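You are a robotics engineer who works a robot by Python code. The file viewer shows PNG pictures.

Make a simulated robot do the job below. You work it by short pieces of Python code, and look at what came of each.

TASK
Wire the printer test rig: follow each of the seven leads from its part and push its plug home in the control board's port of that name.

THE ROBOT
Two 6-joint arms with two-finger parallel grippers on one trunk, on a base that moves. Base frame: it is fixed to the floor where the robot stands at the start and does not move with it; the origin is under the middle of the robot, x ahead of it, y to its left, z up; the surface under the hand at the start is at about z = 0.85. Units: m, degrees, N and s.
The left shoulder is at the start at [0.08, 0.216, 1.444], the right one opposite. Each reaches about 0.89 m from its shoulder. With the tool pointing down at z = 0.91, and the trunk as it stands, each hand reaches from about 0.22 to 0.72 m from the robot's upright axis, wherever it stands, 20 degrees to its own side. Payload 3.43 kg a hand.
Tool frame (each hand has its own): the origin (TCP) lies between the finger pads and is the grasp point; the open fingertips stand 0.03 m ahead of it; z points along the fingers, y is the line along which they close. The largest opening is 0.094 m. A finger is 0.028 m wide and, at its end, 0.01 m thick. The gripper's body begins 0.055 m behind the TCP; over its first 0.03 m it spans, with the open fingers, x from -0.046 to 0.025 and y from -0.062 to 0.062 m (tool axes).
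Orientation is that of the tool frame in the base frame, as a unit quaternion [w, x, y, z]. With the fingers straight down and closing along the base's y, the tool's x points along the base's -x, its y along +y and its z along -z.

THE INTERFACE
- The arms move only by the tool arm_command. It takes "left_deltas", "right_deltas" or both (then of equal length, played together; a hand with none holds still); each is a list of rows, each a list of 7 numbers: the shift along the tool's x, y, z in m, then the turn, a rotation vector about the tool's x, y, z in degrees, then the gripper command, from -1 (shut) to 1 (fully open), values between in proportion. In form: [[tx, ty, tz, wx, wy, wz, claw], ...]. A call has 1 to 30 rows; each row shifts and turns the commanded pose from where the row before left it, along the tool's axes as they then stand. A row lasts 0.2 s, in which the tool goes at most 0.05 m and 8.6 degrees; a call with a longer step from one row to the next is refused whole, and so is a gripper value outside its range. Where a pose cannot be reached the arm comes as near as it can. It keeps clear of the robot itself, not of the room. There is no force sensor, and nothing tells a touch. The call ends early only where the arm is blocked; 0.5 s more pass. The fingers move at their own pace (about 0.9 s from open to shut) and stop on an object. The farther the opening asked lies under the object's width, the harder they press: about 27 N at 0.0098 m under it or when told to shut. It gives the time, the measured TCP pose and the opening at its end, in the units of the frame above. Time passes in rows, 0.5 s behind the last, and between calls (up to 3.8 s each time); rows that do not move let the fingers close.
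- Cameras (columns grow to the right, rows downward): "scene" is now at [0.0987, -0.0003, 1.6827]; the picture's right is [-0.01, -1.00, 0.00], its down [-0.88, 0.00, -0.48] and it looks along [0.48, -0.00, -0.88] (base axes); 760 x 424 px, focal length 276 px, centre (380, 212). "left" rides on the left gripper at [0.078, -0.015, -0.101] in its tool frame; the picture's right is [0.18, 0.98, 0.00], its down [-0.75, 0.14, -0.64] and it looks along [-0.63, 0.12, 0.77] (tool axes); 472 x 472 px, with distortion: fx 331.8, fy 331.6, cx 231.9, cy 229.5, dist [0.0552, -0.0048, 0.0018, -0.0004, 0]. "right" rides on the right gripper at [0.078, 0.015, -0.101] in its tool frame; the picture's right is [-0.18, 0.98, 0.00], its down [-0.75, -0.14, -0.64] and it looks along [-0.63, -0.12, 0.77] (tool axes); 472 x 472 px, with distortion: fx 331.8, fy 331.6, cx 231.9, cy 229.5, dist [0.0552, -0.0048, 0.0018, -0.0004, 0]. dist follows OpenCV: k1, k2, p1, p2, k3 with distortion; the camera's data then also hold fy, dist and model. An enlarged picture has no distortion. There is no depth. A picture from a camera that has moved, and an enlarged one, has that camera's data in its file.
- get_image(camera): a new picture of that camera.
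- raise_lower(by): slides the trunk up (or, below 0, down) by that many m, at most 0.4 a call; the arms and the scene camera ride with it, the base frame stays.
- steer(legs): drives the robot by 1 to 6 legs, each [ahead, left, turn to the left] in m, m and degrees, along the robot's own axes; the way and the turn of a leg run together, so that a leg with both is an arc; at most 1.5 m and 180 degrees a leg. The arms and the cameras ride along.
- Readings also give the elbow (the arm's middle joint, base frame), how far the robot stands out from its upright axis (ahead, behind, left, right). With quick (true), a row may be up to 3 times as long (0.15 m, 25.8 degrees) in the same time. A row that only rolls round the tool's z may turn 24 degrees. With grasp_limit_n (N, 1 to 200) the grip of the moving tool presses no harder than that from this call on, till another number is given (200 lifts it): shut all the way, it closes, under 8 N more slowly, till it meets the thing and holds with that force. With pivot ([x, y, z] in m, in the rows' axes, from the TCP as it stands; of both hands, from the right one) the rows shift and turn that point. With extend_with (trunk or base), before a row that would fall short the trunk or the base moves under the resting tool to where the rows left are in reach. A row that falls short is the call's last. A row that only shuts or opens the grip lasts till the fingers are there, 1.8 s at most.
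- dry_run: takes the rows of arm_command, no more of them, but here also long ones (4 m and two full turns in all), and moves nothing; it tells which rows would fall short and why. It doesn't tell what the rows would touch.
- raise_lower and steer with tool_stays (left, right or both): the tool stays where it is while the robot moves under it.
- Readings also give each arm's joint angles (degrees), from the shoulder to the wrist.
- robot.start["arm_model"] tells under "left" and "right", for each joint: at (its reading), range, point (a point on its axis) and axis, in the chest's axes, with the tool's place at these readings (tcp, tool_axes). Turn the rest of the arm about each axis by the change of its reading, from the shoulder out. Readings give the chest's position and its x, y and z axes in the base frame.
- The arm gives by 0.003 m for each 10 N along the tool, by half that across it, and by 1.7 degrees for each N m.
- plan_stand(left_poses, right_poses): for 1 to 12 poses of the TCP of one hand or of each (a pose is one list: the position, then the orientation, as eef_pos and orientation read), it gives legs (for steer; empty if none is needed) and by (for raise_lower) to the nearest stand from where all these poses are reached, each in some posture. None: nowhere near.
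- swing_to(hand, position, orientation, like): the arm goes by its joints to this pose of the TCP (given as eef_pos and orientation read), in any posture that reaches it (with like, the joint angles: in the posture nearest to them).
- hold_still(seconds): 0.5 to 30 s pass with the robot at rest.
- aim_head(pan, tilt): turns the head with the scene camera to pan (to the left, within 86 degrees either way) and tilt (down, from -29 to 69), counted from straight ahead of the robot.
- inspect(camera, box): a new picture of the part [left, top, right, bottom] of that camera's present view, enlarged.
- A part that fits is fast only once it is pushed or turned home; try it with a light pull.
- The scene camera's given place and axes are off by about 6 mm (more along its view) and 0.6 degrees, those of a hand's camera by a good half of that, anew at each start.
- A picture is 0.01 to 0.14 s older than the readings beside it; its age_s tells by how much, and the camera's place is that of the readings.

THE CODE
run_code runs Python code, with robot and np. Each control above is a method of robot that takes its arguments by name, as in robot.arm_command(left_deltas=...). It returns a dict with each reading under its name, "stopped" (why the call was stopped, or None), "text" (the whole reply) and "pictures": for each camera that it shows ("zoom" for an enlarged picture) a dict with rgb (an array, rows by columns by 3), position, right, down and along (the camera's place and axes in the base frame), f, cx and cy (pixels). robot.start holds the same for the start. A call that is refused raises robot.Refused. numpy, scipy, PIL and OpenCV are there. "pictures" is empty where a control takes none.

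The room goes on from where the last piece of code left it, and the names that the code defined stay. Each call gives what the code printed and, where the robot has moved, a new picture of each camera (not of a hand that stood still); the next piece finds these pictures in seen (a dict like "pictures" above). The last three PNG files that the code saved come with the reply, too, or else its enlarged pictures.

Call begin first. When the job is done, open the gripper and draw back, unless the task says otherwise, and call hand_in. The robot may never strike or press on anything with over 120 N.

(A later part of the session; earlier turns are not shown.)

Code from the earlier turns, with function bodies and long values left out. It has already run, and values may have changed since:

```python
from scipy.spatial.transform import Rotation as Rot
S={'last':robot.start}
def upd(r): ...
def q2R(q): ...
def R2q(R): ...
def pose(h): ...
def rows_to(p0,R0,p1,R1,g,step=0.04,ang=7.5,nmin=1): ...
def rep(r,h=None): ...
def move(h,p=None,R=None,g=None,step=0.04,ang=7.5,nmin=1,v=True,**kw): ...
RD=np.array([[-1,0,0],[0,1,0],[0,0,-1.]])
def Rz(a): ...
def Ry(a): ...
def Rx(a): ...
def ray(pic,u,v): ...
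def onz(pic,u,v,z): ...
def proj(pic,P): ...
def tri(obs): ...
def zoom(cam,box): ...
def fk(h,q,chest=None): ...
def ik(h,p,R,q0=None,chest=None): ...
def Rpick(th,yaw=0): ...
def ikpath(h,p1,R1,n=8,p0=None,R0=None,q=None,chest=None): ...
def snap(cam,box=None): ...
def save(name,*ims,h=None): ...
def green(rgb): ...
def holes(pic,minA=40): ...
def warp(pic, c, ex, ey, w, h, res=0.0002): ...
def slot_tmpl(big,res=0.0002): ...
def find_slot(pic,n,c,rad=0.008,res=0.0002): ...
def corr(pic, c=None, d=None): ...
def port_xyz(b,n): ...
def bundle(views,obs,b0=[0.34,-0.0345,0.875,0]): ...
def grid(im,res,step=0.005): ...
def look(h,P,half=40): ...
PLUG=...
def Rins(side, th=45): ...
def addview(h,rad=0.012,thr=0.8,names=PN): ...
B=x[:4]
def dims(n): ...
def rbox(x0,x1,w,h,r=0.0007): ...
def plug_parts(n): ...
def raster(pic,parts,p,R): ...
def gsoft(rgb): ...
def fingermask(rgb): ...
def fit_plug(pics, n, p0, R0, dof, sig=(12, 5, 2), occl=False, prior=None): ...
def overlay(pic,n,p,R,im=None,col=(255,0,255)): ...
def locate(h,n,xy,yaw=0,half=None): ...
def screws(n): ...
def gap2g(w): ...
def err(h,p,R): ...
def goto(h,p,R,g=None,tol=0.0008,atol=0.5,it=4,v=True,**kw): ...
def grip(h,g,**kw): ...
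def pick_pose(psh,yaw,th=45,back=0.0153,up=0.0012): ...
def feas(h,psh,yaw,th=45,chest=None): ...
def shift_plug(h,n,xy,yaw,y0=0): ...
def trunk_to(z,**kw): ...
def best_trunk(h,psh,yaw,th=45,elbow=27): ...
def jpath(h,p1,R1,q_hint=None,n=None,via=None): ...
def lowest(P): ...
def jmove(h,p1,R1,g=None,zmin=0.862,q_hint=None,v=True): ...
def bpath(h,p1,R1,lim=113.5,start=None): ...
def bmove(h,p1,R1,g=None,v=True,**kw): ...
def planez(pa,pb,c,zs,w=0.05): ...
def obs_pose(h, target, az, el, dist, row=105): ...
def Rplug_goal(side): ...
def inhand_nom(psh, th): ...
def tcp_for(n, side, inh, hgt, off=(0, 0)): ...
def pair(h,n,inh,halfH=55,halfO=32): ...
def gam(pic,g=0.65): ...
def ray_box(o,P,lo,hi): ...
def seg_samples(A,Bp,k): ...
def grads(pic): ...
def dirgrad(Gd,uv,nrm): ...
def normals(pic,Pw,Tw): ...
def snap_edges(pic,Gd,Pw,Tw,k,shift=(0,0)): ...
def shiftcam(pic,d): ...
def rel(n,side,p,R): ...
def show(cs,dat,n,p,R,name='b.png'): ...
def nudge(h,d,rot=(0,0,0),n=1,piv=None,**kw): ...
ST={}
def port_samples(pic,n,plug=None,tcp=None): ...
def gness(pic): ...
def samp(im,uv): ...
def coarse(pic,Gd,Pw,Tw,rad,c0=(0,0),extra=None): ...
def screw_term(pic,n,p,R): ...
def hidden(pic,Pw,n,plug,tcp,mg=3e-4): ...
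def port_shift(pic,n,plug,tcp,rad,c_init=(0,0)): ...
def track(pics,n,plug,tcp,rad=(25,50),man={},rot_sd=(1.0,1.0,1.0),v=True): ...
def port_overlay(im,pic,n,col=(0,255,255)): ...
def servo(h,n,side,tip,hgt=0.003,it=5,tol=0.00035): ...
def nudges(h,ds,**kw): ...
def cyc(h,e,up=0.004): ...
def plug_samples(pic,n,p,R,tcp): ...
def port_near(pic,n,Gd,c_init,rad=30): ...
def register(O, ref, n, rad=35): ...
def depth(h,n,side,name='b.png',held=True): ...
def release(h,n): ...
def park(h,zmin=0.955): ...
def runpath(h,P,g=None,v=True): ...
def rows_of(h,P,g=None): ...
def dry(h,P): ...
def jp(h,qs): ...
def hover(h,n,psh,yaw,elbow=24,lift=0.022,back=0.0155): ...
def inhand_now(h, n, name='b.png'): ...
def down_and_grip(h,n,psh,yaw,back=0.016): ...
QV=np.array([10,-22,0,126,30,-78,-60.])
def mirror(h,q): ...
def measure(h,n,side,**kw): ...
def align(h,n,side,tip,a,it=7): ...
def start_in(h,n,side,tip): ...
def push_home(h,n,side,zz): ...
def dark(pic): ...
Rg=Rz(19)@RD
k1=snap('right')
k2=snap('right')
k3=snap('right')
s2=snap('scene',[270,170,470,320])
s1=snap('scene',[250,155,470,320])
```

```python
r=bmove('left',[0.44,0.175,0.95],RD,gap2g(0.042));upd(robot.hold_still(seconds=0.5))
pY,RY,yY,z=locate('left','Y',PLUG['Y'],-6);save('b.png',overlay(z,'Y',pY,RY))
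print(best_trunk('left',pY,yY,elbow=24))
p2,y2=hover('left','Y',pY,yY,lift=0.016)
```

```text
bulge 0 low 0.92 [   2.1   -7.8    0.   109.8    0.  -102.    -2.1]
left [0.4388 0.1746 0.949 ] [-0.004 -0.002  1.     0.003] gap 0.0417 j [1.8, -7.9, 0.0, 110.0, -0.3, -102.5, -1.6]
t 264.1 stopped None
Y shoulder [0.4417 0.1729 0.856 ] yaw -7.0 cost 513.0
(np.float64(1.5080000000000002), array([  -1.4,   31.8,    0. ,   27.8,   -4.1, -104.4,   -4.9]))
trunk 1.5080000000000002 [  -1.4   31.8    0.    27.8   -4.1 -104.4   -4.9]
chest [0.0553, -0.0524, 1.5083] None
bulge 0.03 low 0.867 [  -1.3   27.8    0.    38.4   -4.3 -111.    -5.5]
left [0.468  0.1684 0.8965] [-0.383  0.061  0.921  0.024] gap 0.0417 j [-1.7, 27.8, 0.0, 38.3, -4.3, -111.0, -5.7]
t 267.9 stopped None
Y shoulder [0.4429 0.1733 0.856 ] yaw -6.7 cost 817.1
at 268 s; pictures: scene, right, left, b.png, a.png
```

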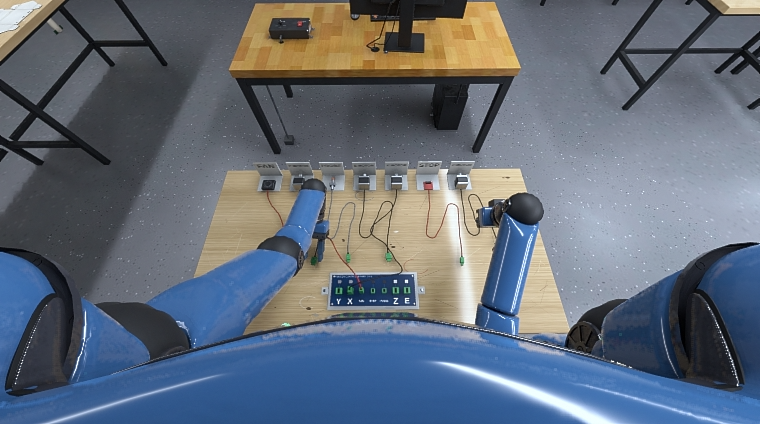

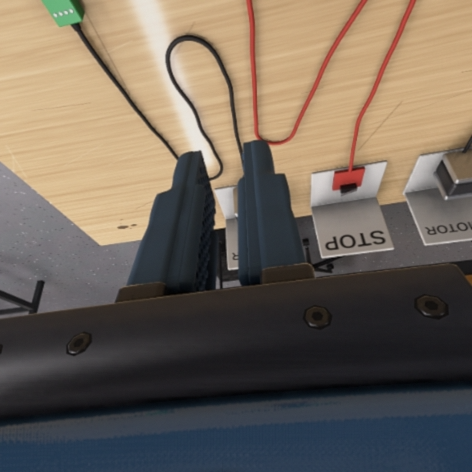

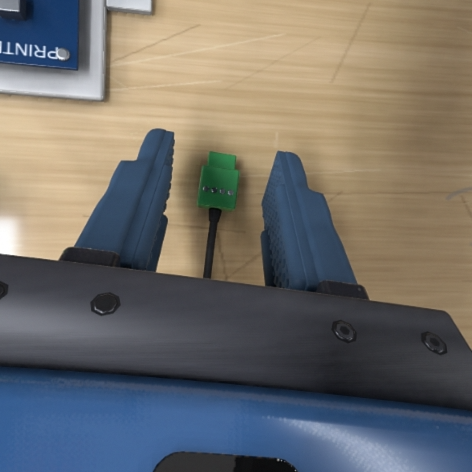

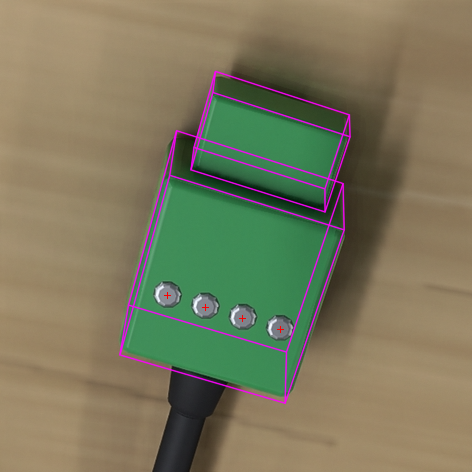

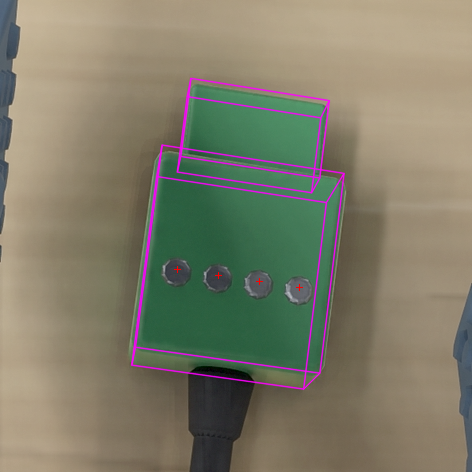

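```python
ih=down_and_grip('left','Y',p2,y2)
assert abs(S['last']['left_finger_gap']-0.018)<0.001 and ih[2]>0.0362
ST['inh']=inhand_nom(ih,45);ST['inh'][0][1]=0.0005
r=move('left',pose('left')[0]+[0.004,0,0.016],step=0.008)
r=bmove('left',[0.44,0.17,0.935],Rz(-30)@Rpick(10))
p,R=tcp_for('Y',1,ST['inh'],0.035)
r=bmove('left',p+[0,0.008,0],R)
sc=snap('scene',[230,160,470,320]);save('a.png',sc)
```

```text
left at [0.4692 0.1713 0.8968] err [ 0.8 -1.1  0. ] [0.07 0.09 0.4 ] gap 0.0417 
left at [0.4694 0.1704 0.8817] err [ 0.6 -0.2  0.6] [-0.28  0.26  0.42] gap 0.0417 
gap 0.0183 None
in hand [ 0.7  1.4 36.8] score 0.82 tcp [0.4691 0.1707 0.8816]
left [0.4745 0.1705 0.897 ] [-0.38   0.056  0.923  0.026] gap 0.0183 j [-1.4, 29.6, 0.0, 35.2, -4.4, -109.4, -5.3]
t 273.9 stopped None
bulge 0.01 low 0.866 [  -2.    -3.2    0.    98.5   -4.8 -104.2  -28.8]
left [0.4409 0.1698 0.9365] [-0.085  0.26   0.962  0.023] gap 0.0178 j [-2.0, -3.2, 0.0, 98.7, -4.8, -104.3, -29.0]
t 276.2 stopped None
bulge 0 low 0.904 [  24.   -19.4    0.   104.4   41.6 -102.9 -110.8]
left [0.343  0.1112 0.9434] [ 0.272  0.651  0.655 -0.27 ] gap 0.018 j [24.3, -19.4, 0.0, 104.2, 41.5, -102.9, -110.9]
t 279.7 stopped None
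at 280 s; pictures: scene, left, b.png, a.png
```

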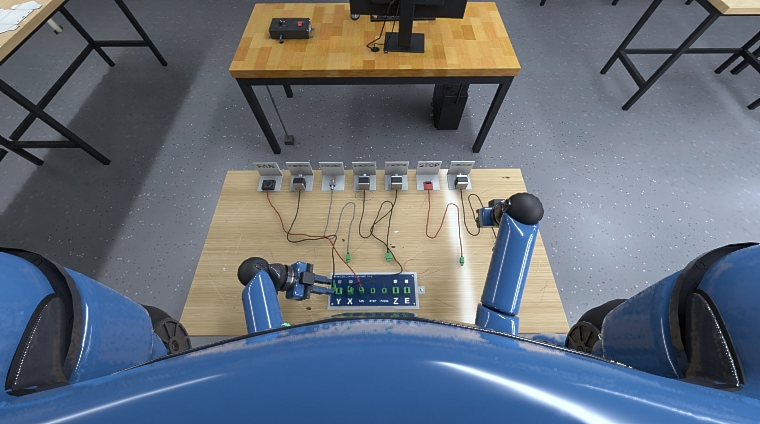

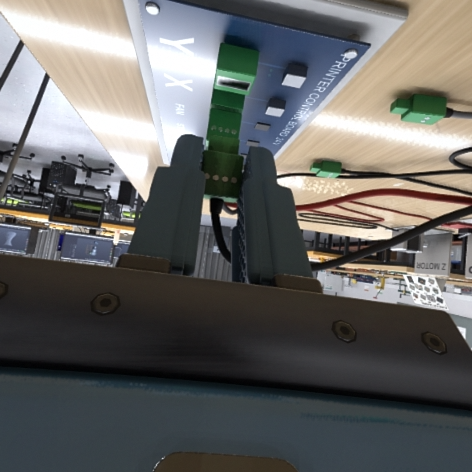

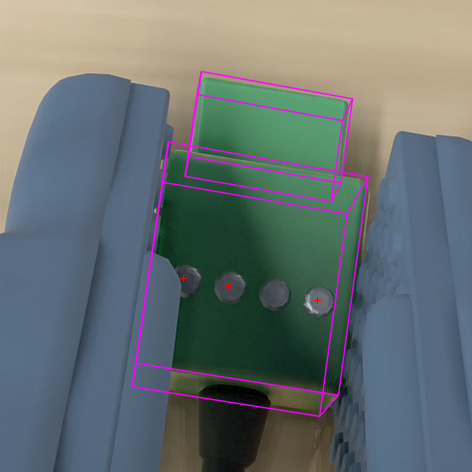

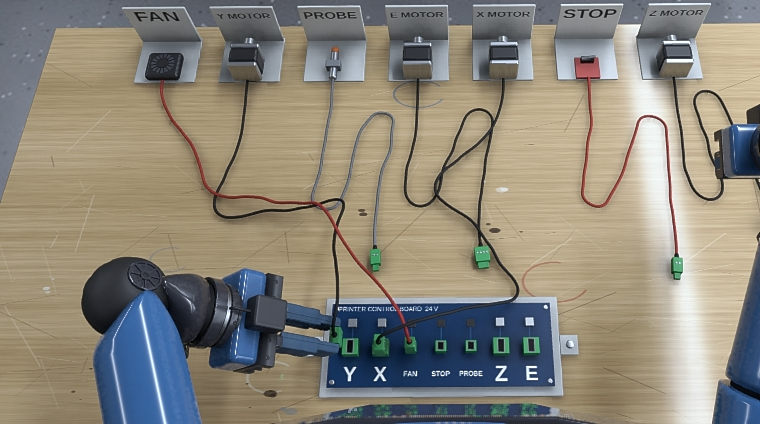

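```python
def observe(o,n,az,el=30,dist=0.27,via=True):
    T=port_xyz(B,n)+[0,0,0.012];p,R=obs_pose(o,T,az,el,dist);print(p.round(3),ik(o,p,R,QV))
    if via:
        a_,b_,_=fk(o,QV);bmove(o,a_,Rot.from_matrix(b_).as_matrix(),1.0,v=False)
    P,bl,qs=bpath(o,p,R);tx=dry(o,P);print(tx,lowest(P).min().round(3));assert 'every row' in tx
    runpath(o,P,1.0)
observe('right','Y',-127)
p,R=tcp_for('Y',1,ST['inh'],0.012);r=goto('left',p,R,step=0.008,it=0)
tip,a=measure('left','Y',1,v=True)
```

```text
[ 0.282 -0.016  0.998] (array([-60.4, -32.2,   0. , 123.5,  -1.4, -50.3,   5.2]), 0.0)
every row is in reach 0.965
right [ 0.2835 -0.0152  0.9975] [ 0.301 -0.437  0.829  0.176] gap 0.0939 j [-60.6, -31.7, 0.0, 123.5, -2.0, -50.9, 5.7]
t 285.1 stopped None
left at [0.3436 0.1053 0.9232] err [-0.2 -1.2 -0.8] [0.15 0.29 0.2 ] gap 0.0177 
cam 0 port shift [ 3.9 12.3] 0.91 plug shift [  4. -14.] 0.81
cam 1 port shift [4.  9.7] 0.95 plug shift [15. -9.] 0.88
tip rel port mm [-0.46  2.94 10.51] rot deg [ 0.81  0.7  -0.19]
   inliers [0.91 0.95 0.76 0.7 ] OK tcp [0.3436 0.1053 0.9231] inhand [ 3.5 -0.1 37.2] 44.0
at 287 s; pictures: scene, right, left, b.png
```

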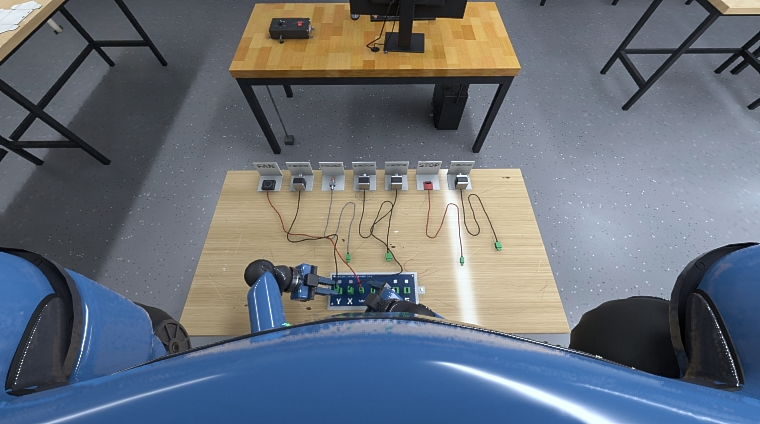

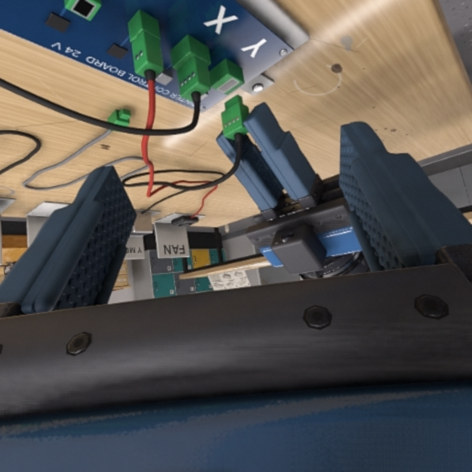

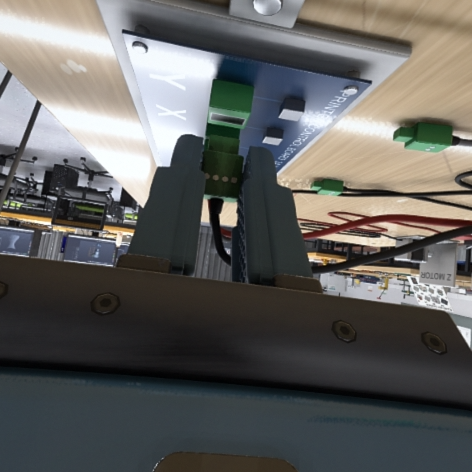

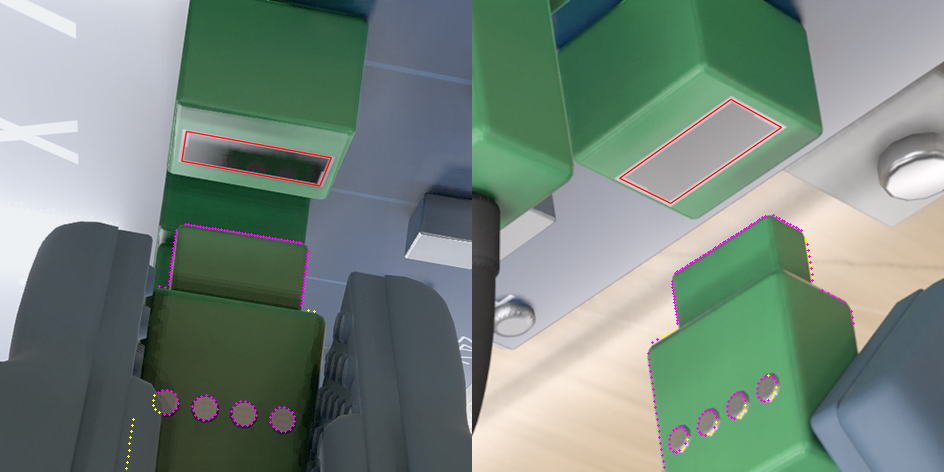

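```python
ST['inh']=inhand_nom([0.002,0,0.0372],44.5)
tip=align('left','Y',1,tip,a)
zz=start_in('left','Y',1,tip)
if zz<0.0066: print(push_home('left','Y',1,zz))
```

```text
tip rel port mm [-0.85  0.57  6.45] rot deg [ 0.86  0.64 -0.33]
   inliers [0.86 0.9  0.7  0.65] OK tcp [0.3442 0.1031 0.9184] inhand [ 2.9 -1.  36.9] 44.1
tip rel port mm [ 0.69 -0.6   1.33] rot deg [ 0.02  0.44 -1.43]
   inliers [0.67 0.94 0.82 0.69] OK tcp [0.344  0.102  0.9129] inhand [ 2.6  0.6 36.6] 45.0
Y: shoulder above port 7.0 mm, score 0.78 shift [-3.  1.] port [3.8 9.2] 0.88 tcp [0.3453 0.1036 0.9109] gap 0.0177
at 291 s; pictures: scene, left, b.png, a.png
```

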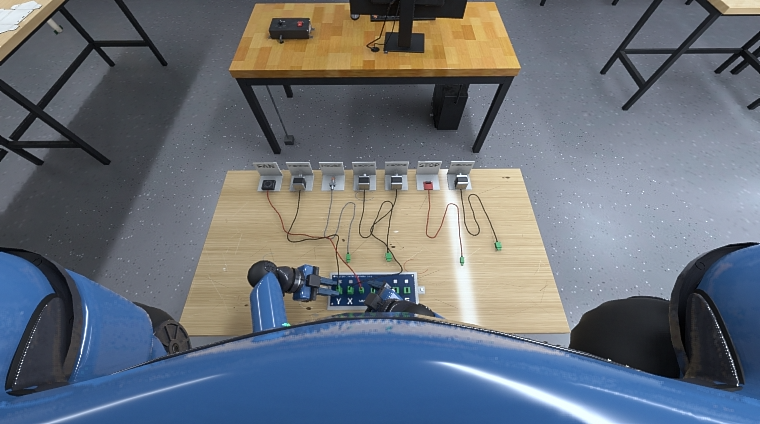

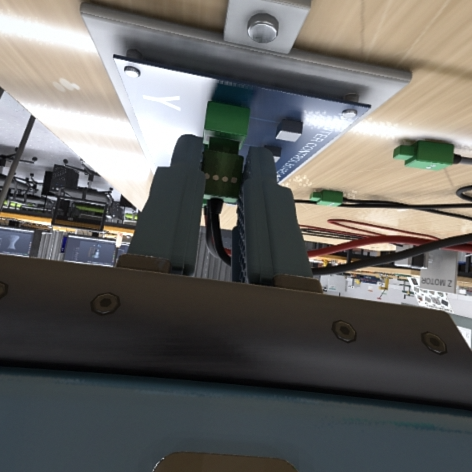

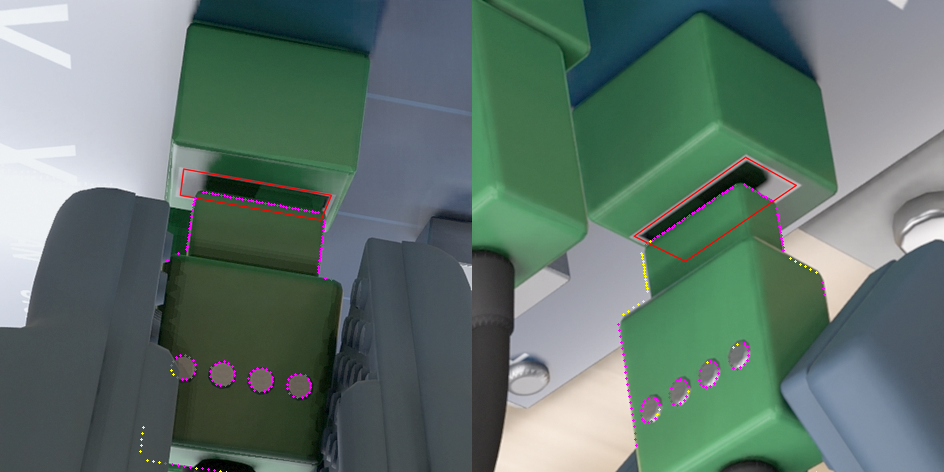

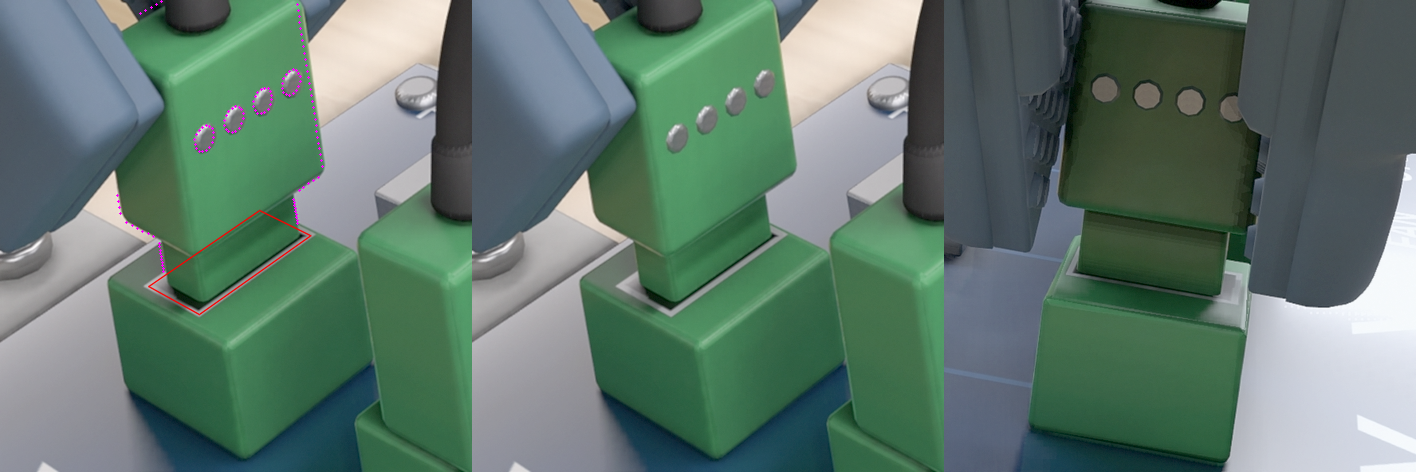

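```python
nudge('left',[-0.001,0,0.0],n=2)
zz=depth('left','Y',1,'a.png')
```

```text
Y: shoulder above port 6.8 mm, score 0.87 shift [0. 0.] port [4.8 9. ] 0.87 tcp [0.3439 0.1035 0.9099] gap 0.0177
at 292 s; pictures: scene, a.png
```

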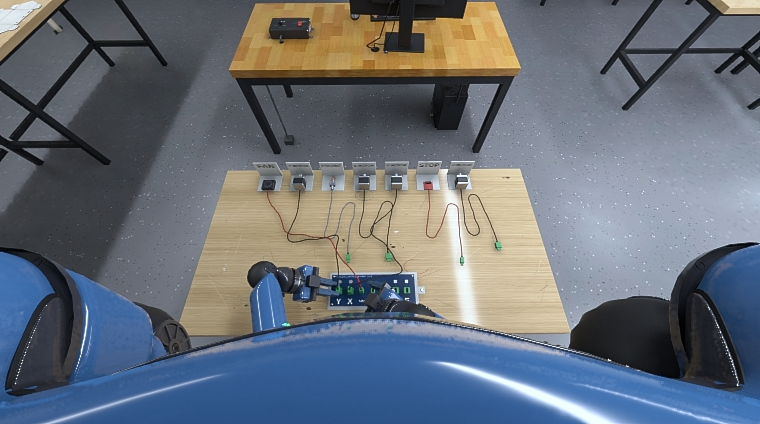

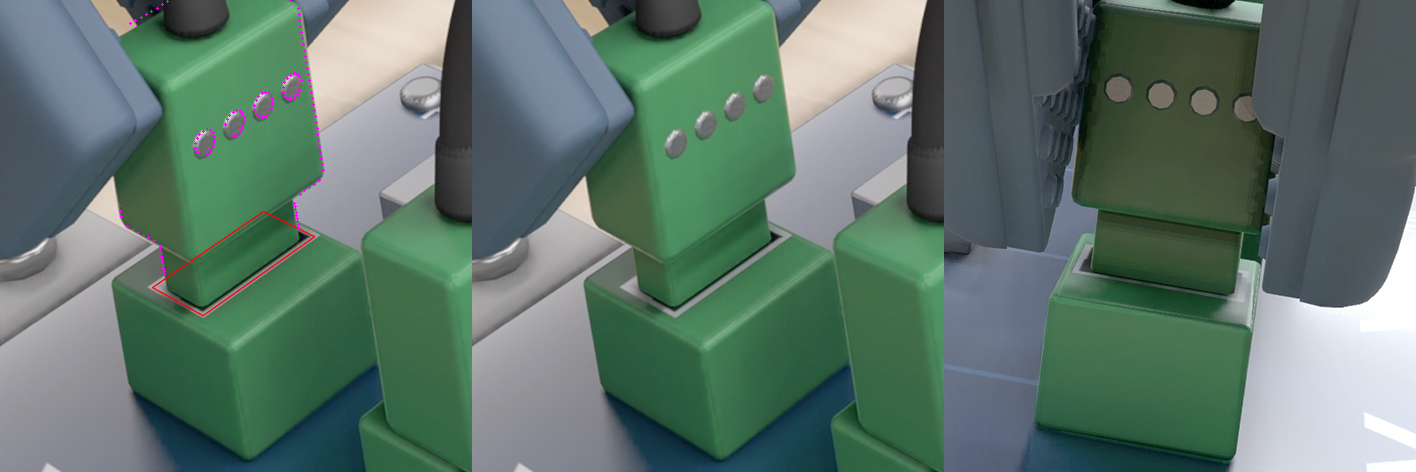

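```python
print(push_home('left','Y',1,zz))
```

```text
Y: shoulder above port 5.0 mm, score 0.88 shift [1. 0.] port [4.8 9. ] 0.83 tcp [0.3441 0.1029 0.9081] gap 0.0177
Y: shoulder above port 1.2 mm, score 0.85 shift [1. 0.] port [ 5.  10.2] 0.57 tcp [0.3433 0.1028 0.9048] gap 0.0177
Y: shoulder above port 0.0 mm, score 0.86 shift [1. 0.] port [4.8 9. ] 0.57 tcp [0.3439 0.1025 0.9042] gap 0.0177
overdrive 3.0
Y: shoulder above port 0.0 mm, score 0.85 shift [2. 0.] port [-4.4  7. ] 0.57 tcp [0.3439 0.1028 0.9039] gap 0.0177
Y: shoulder above port -0.2 mm, score 0.86 shift [ 1. -1.] port [-11.4  13.4] 0.58 tcp [0.3439 0.1022 0.9045] gap 0.0177
(np.float64(0.0), np.float64(-0.0002000000000000001))
at 299 s; pictures: scene, left, a.png, b.png
```

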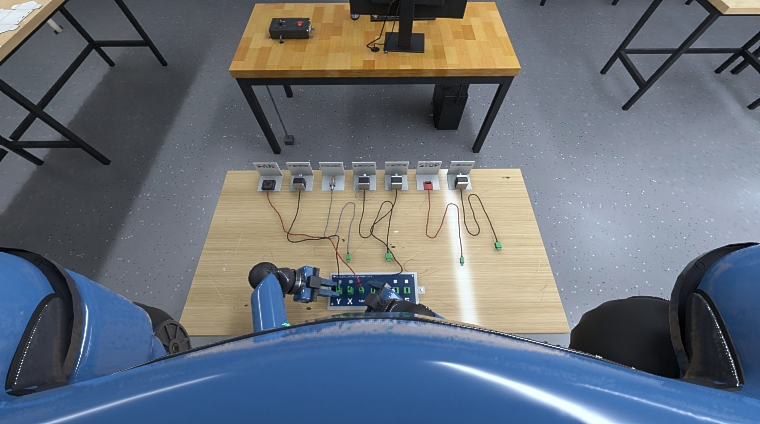

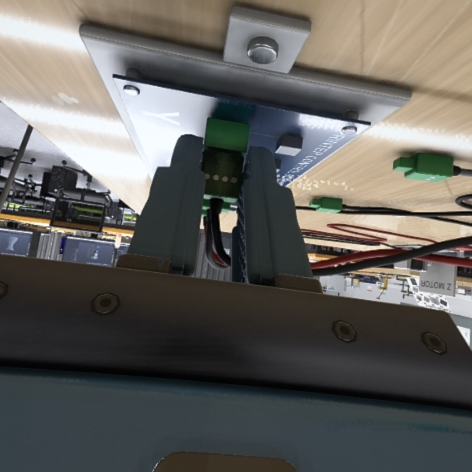

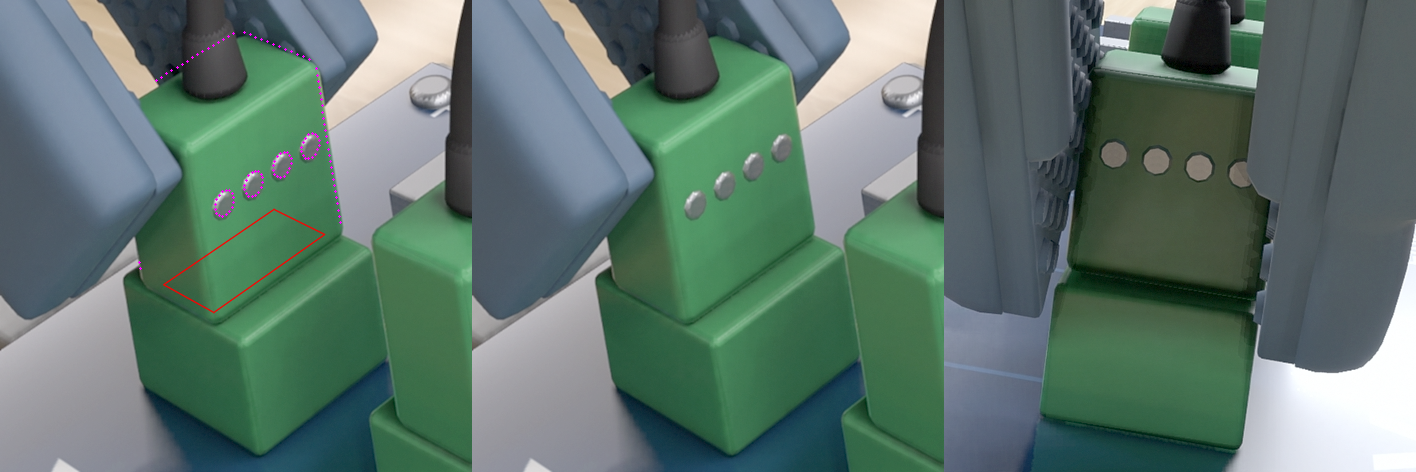

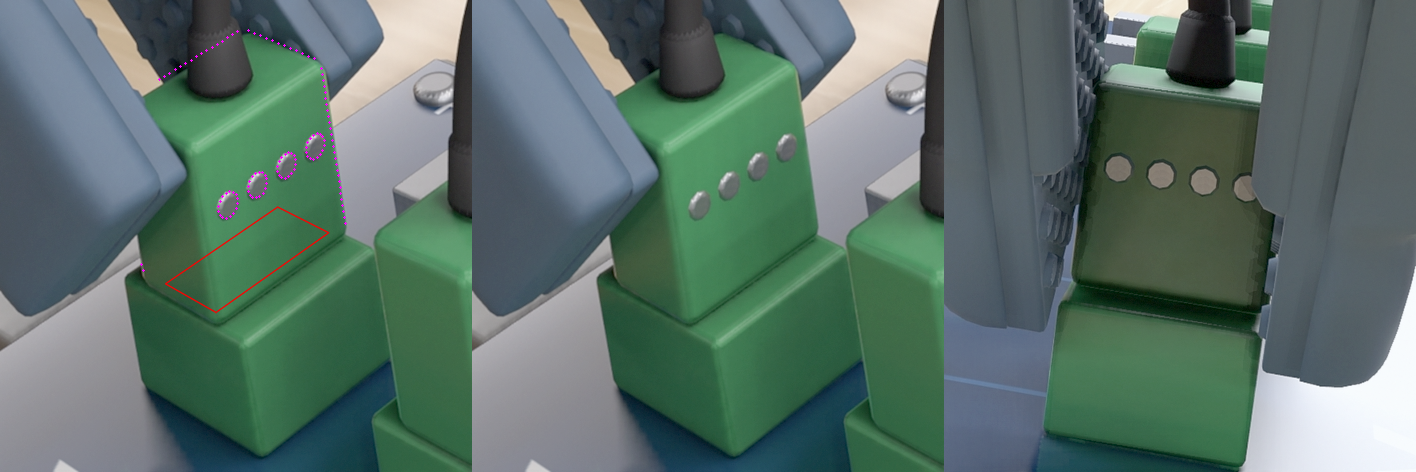

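```python
release('left','Y')
zz=depth('left','Y',1,'a.png',held=False)
a_,b_,_=fk('right',QV);r=bmove('right',a_,Rot.from_matrix(b_).as_matrix())
r=bmove('right',[0.44,-0.325,0.95],RD,gap2g(0.036))
a_,b_,_=fk('left',QV);r=bmove('left',a_+[0,0.05,0],Rot.from_matrix(b_).as_matrix(),1.0)
upd(robot.hold_still(seconds=0.5))
pS,RS,yS,z=locate('right','STOP',PLUG['STOP'],0)
sc=snap('scene',[250,155,490,320]);save('b.png',sc,overlay(z,'STOP',pS,RS))
```

```text
gap 0.0316 None
Y: shoulder above port -0.2 mm, score 0.85 shift [ 0. -1.] port [16.4  4.3] 0.56 tcp [0.345  0.1557 0.9549] gap 0.0316
bulge 0 low 0.966 [ 10. -22.   0. 126.  30. -78. -60.]
right [ 0.4464 -0.2191  1.0371] [ 0.325 -0.402  0.851  0.092] gap 0.0939 j [10.3, -22.1, 0.0, 125.4, 30.5, -77.9, -60.5]
t 306.0 stopped None
bulge 0 low 0.92 [ 10.6  -7.3   0.  105.8  -0.  -98.5 -10.6]
right [ 0.4393 -0.3257  0.952 ] [0.    0.001 1.    0.001] gap 0.0356 j [10.9, -7.3, 0.0, 106.3, 0.1, -99.1, -10.7]
t 309.0 stopped None
bulge 0 low 0.924 [ 22.4 -19.6   0.  124.3  34.5 -85.  -69.9]
time: 309.9
left_eef_pos: [0.3475, 0.1554, 0.9595]
left_orientation: [0.275, 0.644, 0.664, -0.263]
left_finger_gap: 0.0934
left_joint angles: [33.5, -16.7, 0.0, 105.1, 39.9, -110.2, -114.9]
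left_elbow: [0.0779, 0.1261, 1.1497]
left hand out of reach, approached as far as the arm can: row 1 (row 1: the arm would meet the robot's body; short by 0.009 m and 3.0 degrees)
right_eef_pos: [0.4395, -0.3253, 0.9517]
right_orientation: [0.001, 0.0, 1.0, 0.0]
right_finger_gap: 0.0356
right_joint angles: [10.8, -7.4, 0.0, 106.4, 0.1, -99.0, -10.8]
right_elbow: [0.1248, -0.2645, 1.1442]
left joints allow a turn about the tool's z of: [50.0, -280.0]
trunk travel left (down, up): [-0.839, 0.001]
robot x, y, heading: [0.0525, -0.0537, -0.0]
stands out: [0.43, 0.371, 0.416, 0.358]
chest position: [0.0554, -0.0518, 1.5087]
chest axes: [[1.0, -0.0002, -0.0002], [0.0002, 1.0, -0.0001], [0.0002, 0.0001, 1.0]]
head pan, tilt: [-0.3, 61.1]
Traceback (most recent call last):
  File "code76", line 6, in <module>
    a_,b_,_=fk('left',QV);r=bmove('left',a_+[0,0.05,0],Rot.from_matrix(b_).as_matrix(),1.0)
                            ~~~~~^^^^^^^^^^^^^^^^^^^^^^^^^^^^^^^^^^^^^^^^^^^^^^^^^^^^^^^^^^
  File "code32", line 18, in bmove
    return runpath(h,P,g,v)
  File "code53", line 8, in runpath
    if r['stopped'] or 'out of reach' in r['text']: print(r['text']);raise RuntimeError('short')
                                                                     ^^^^^^^^^^^^^^^^^^^^^^^^^^^
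RuntimeError: short
at 310 s; pictures: scene, right, left, a.png
```

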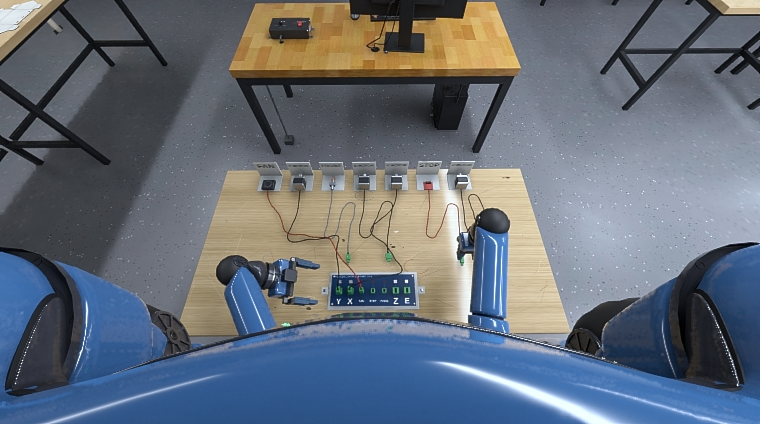

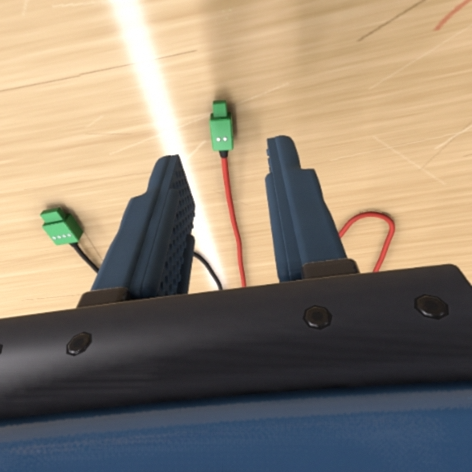

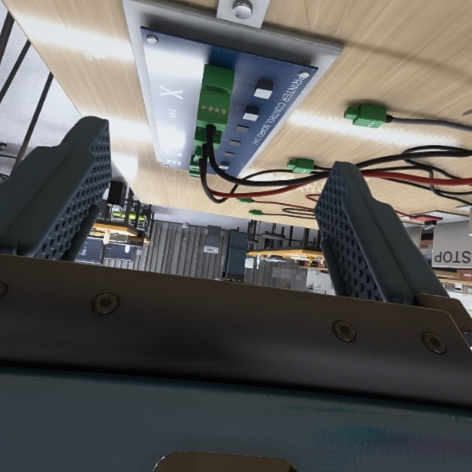

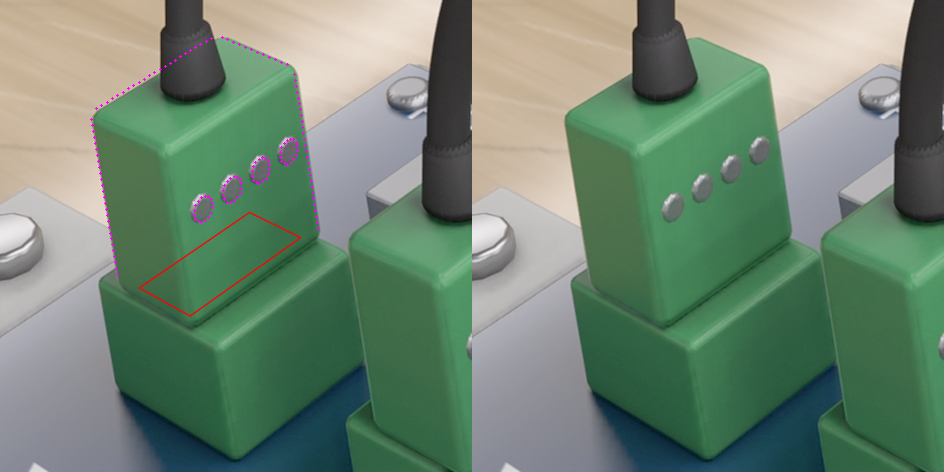

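```python
r=bmove('left',pose('left')[0]+[0.06,0.0,0.01],pose('left')[1])
a_,b_,_=fk('left',QV);r=bmove('left',a_+[0.01,0.05,0.02],Rot.from_matrix(b_).as_matrix(),1.0)
upd(robot.hold_still(seconds=0.5))
pS,RS,yS,z=locate('right','STOP',PLUG['STOP'],0)
sc=snap('scene',[250,155,490,320]);save('b.png',sc,overlay(z,'STOP',pS,RS))
p2,y2=hover('right','STOP',pS,yS,lift=0.016)
```

```text
bulge 0 low 0.928 [  26.9   -8.8    0.   100.1   42.2 -108.1 -107.7]
left [0.4102 0.1569 0.97  ] [ 0.276  0.644  0.664 -0.263] gap 0.0934 j [26.9, -8.5, 0.0, 99.9, 42.3, -108.2, -107.5]
t 311.5 stopped None
bulge 0 low 0.939 [ 21.5 -17.5   0.  126.4  34.1 -88.  -66.8]
left [0.4542 0.166  1.0605] [ 0.327  0.401  0.851 -0.087] gap 0.0934 j [21.0, -17.9, 0.0, 126.5, 33.8, -87.4, -66.5]
t 313.7 stopped None
STOP shoulder [ 0.4386 -0.3306  0.856 ] yaw -7.1 cost 313.0
trunk 1.5080000000000002 [  10.1   33.7    0.    24.2   -2.2 -102.9   -2.6]
bulge 0.01 low 0.867 [  10.    29.2    0.    35.9   -2.2 -110.    -2.9]
right [ 0.4658 -0.3328  0.8995] [-0.382  0.057  0.922  0.022] gap 0.0356 j [10.0, 28.6, 0.0, 37.5, -2.3, -111.0, -2.7]
t 316.6 stopped None
STOP shoulder [ 0.4382 -0.3301  0.856 ] yaw -7.2 cost 518.7
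at 317 s; pictures: scene, right, left, b.png, a.png
```

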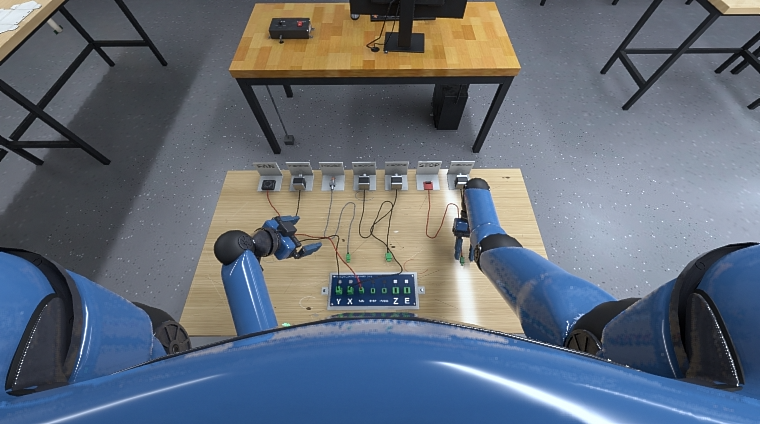

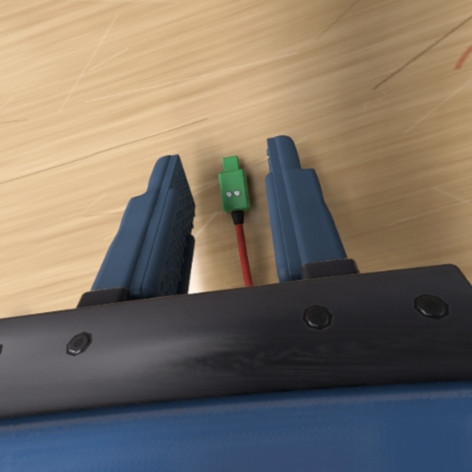

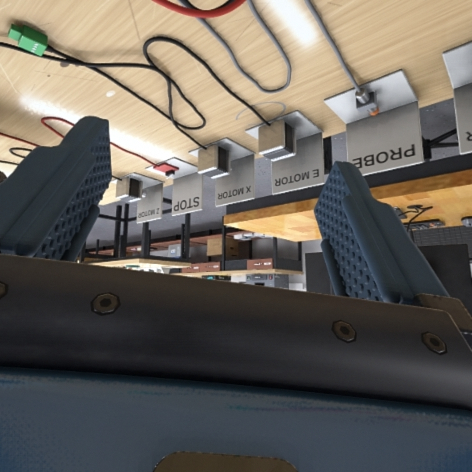

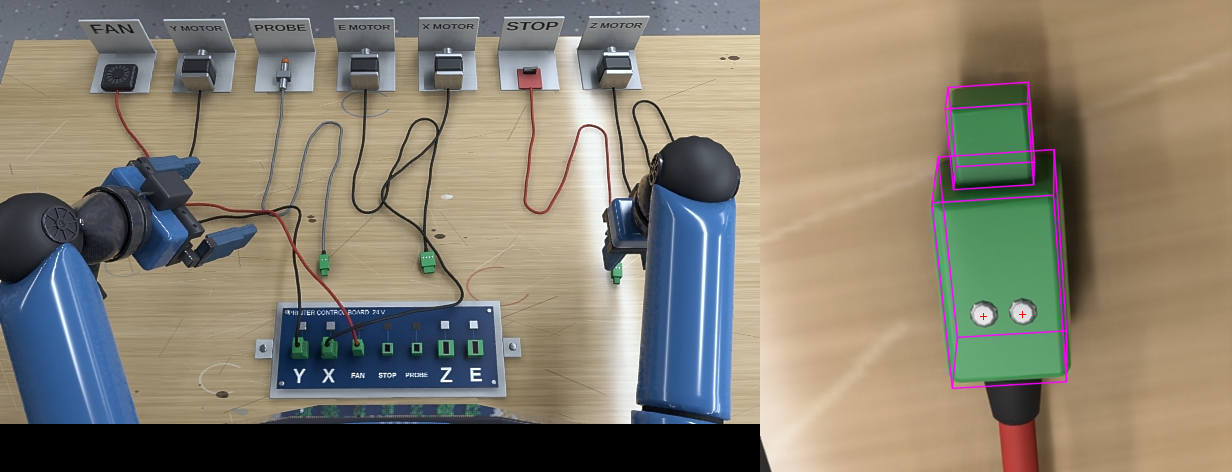

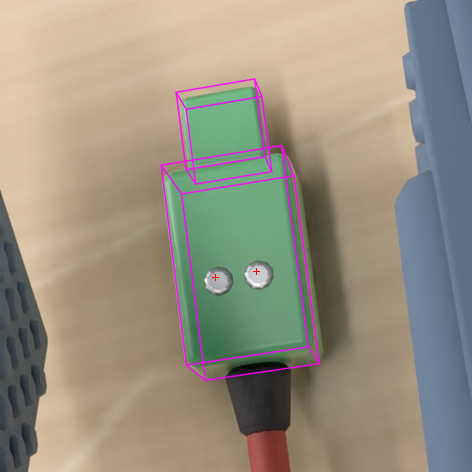

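```python
ih=down_and_grip('right','STOP',p2,y2,back=0.015)
assert abs(S['last']['right_finger_gap']-0.012)<0.001 and ih[2]>0.0345
ST['inh']=inhand_nom(ih,45);ST['inh'][0][1]=0.0
r=move('right',pose('right')[0]+[0.004,0,0.016],step=0.008)
r=bmove('right',[0.42,-0.25,0.955],Rz(30)@Rpick(10))
p,R=tcp_for('STOP',-1,ST['inh'],0.055)
r=bmove('right',p+[-0.005,-0.03,0],R)
sc=snap('scene',[250,160,490,320]);save('a.png',sc)
```

```text
right at [ 0.466  -0.3343  0.8988] err [-1.7  0.9  0.6] [-0.4   0.02 -0.07] gap 0.0356 
right at [ 0.4624 -0.3345  0.8815] err [1.9 1.1 0.8] [ 0.11 -0.02 -0.03] gap 0.0358 
gap 0.0118 None
in hand [ 0.3  0.7 36.2] score 0.75 tcp [ 0.4626 -0.3344  0.8814]
right [ 0.4674 -0.3347  0.8985] [-0.382  0.058  0.922  0.023] gap 0.0117 j [10.1, 29.7, 0.0, 35.2, -2.3, -109.9, -2.8]
t 323.2 stopped None
bulge 0.04 low 0.867 [  -6.4   -6.1    0.   104.9   -4.2 -108.   -24.6]
right [ 0.4217 -0.2509  0.9549] [-0.086 -0.255  0.963 -0.02 ] gap 0.0117 j [-5.9, -5.7, 0.0, 104.5, -3.9, -108.2, -24.8]
t 326.0 stopped None
bulge 0 low 0.923 [-10.5 -23.    0.  110.5  44.8 -80.8 -84.5]
right [ 0.3378 -0.084   0.9633] [-0.272  0.654 -0.652 -0.269] gap 0.0117 j [-10.5, -23.2, 0.0, 110.5, 44.8, -80.7, -84.7]
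t 329.6 stopped None
at 330 s; pictures: scene, right, b.png, a.png
```

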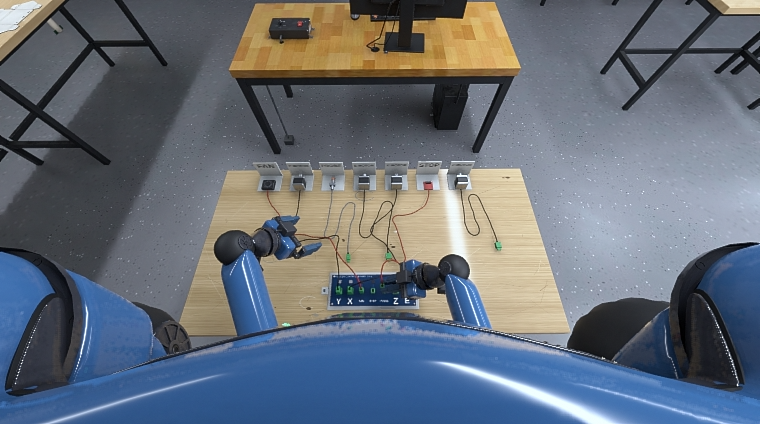

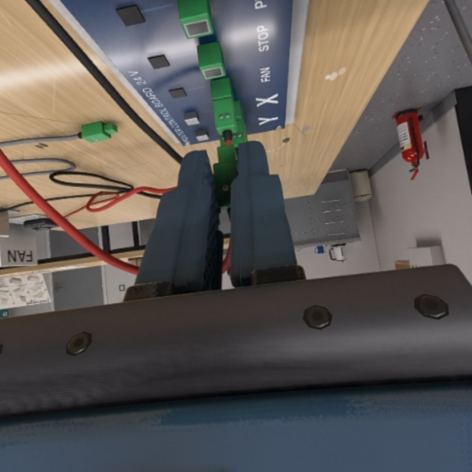

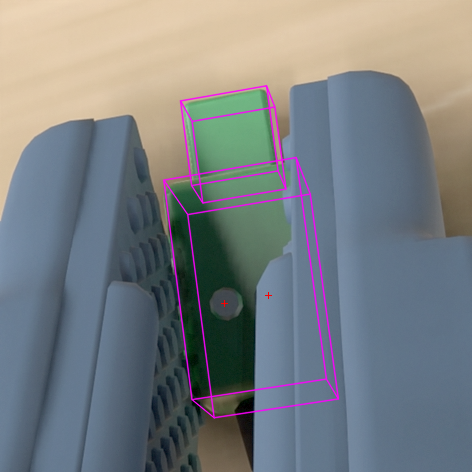

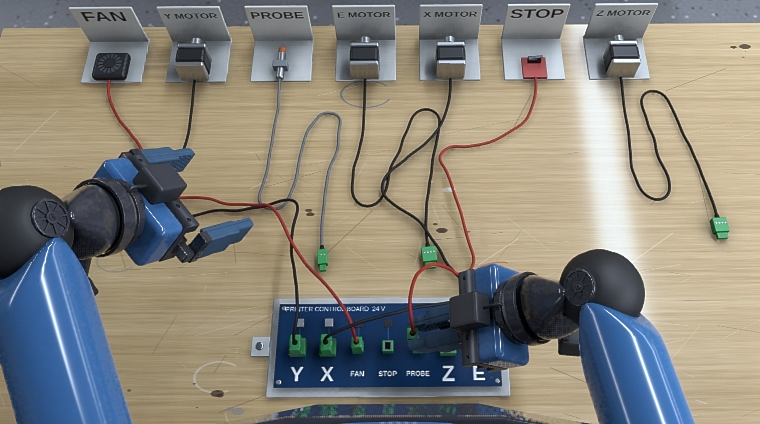

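```python
for az in [125,120,115]:
    p,R=obs_pose('left',port_xyz(B,'STOP')+[0,0,0.012],az,32,0.275);P,bl,qs=bpath('left',p,R);print(az,p.round(3),qs[-1],dry('left',P),lowest(P).min().round(3))
```

```text
125 [0.281 0.063 1.   ] [  7.4 -44.9   0.  129.5  37.7 -71.8 -72.6] left hand would fall short: row 3, 4, 5, 6, 7, 8, 9 (row 3: the arm would meet the robot's body; short by 0.006 m and 0.0 degrees; another posture of the arm reaches the last pose; with extend_with the robot looks for a place from which the rows are in reach) 0.967
120 [0.29  0.068 1.   ] [ 11.8 -41.5   0.  128.5  38.5 -79.5 -78.7] left hand would fall short: row 4, 5, 6, 7, 8, 9 (row 4: the arm would meet the robot's body; short by 0.021 m and 2.0 degrees; another posture of the arm reaches the last pose; with extend_with the robot looks for a place from which the rows are in reach) 0.967
115 [0.298 0.072 1.   ] [ 13.9 -38.    0.  127.3  38.8 -85.7 -82.9] left hand would fall short: row 4, 5, 6, 7, 8 (row 4: the arm would meet the robot's body; short by 0.021 m and 3.0 degrees; another posture of the arm reaches the last pose; with extend_with the robot looks for a place from which the rows are in reach) 0.967
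at 330 s; pictures: scene
```

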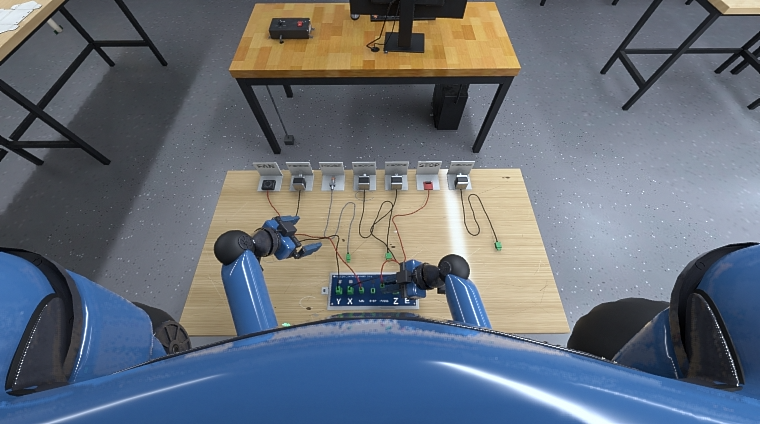

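```python
def find_obs(o,n,opts):
    sg=1 if o=='left' else -1
    for az,el,dist in opts:
        p,R=obs_pose(o,port_xyz(B,n)+[0,0,0.012],sg*az,el,dist);q,e=ik(o,p,R,QV)
        if e>0.0005 or q[0]>3: print(az,el,dist,q,'skip');continue
        P=jp(o,[[min(q[0],0)-3,-22,0,127,q[4],-80,q[6]],q])
        tx=dry(o,P);print(az,el,dist,p.round(3),q,lowest(P).min().round(3),tx[:90],len(P))
        if 'every row' in tx: return P
P=find_obs('left','STOP',[(125,32,0.265),(128,33,0.265),(125,36,0.265),(130,36,0.26)])
print([a[0].round(2).tolist() for a in P],lowest(P).round(3))
```

```text
125 32 0.265 [0.286 0.056 0.995] [  2.4 -44.    0.  128.3  36.8 -68.6 -68.7] 0.962 every row is in reach 10
[[0.45, 0.17, 1.06], [0.45, 0.14, 1.06], [0.45, 0.11, 1.06], [0.44, 0.08, 1.06], [0.43, 0.05, 1.06], [0.42, 0.03, 1.06], [0.39, 0.04, 1.04], [0.36, 0.04, 1.02], [0.32, 0.05, 1.01], [0.29, 0.06, 0.99]] [1.025 1.024 1.024 1.023 1.023 1.023 1.004 0.987 0.974 0.962]
at 330 s; pictures: scene
```

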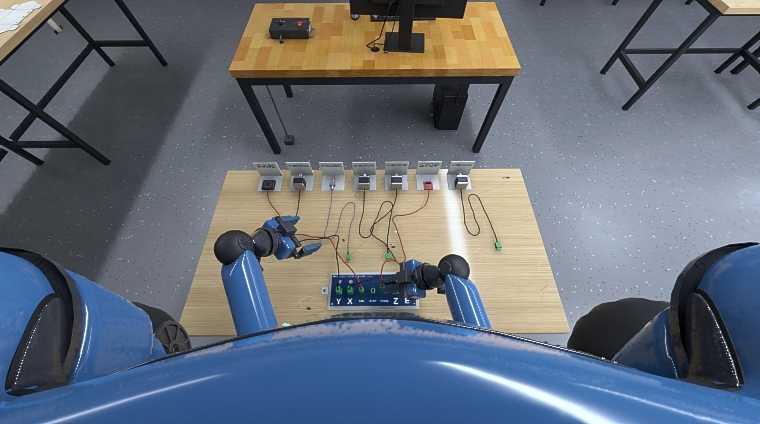

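```python
runpath('left',P,1.0);ST['Pobs']=P
p,R=tcp_for('STOP',-1,ST['inh'],0.03);r=move('right',p+[-0.003,0,0],R,step=0.012)
p,R=tcp_for('STOP',-1,ST['inh'],0.012);r=goto('right',p,R,step=0.008,it=0)
tip,a=measure('right','STOP',-1,v=True)
```

```text
left [0.2847 0.056  0.9928] [ 0.283  0.452  0.827 -0.175] gap 0.0934 j [2.5, -44.2, 0.0, 128.3, 36.8, -68.6, -68.8]
t 331.9 stopped None
right [ 0.3411 -0.0558  0.9403] [-0.268  0.654 -0.653 -0.273] gap 0.0117 j [-17.8, -20.7, 0.0, 104.5, 44.7, -73.4, -81.6]
t 333.1 stopped None
right at [ 0.3451 -0.0534  0.9222] err [-0.8 -1.4 -0.6] [ 0.03  0.17 -0.05] gap 0.0117 
cam 0 port shift [-1.5  5.9] 0.92 plug shift [-9. -3.] 0.72
cam 1 port shift [ 18.6 -15.8] 0.97 plug shift [ 32. -25.] 0.82
tip rel port mm [ 1.56  2.16 11.47] rot deg [-0.54  0.31 -1.12]
   inliers [0.92 0.97 0.74 0.73] OK tcp [ 0.3452 -0.0535  0.9223] inhand [ 0.4 -0.7 37.7] 44.6
at 335 s; pictures: scene, right, left, b.png
```

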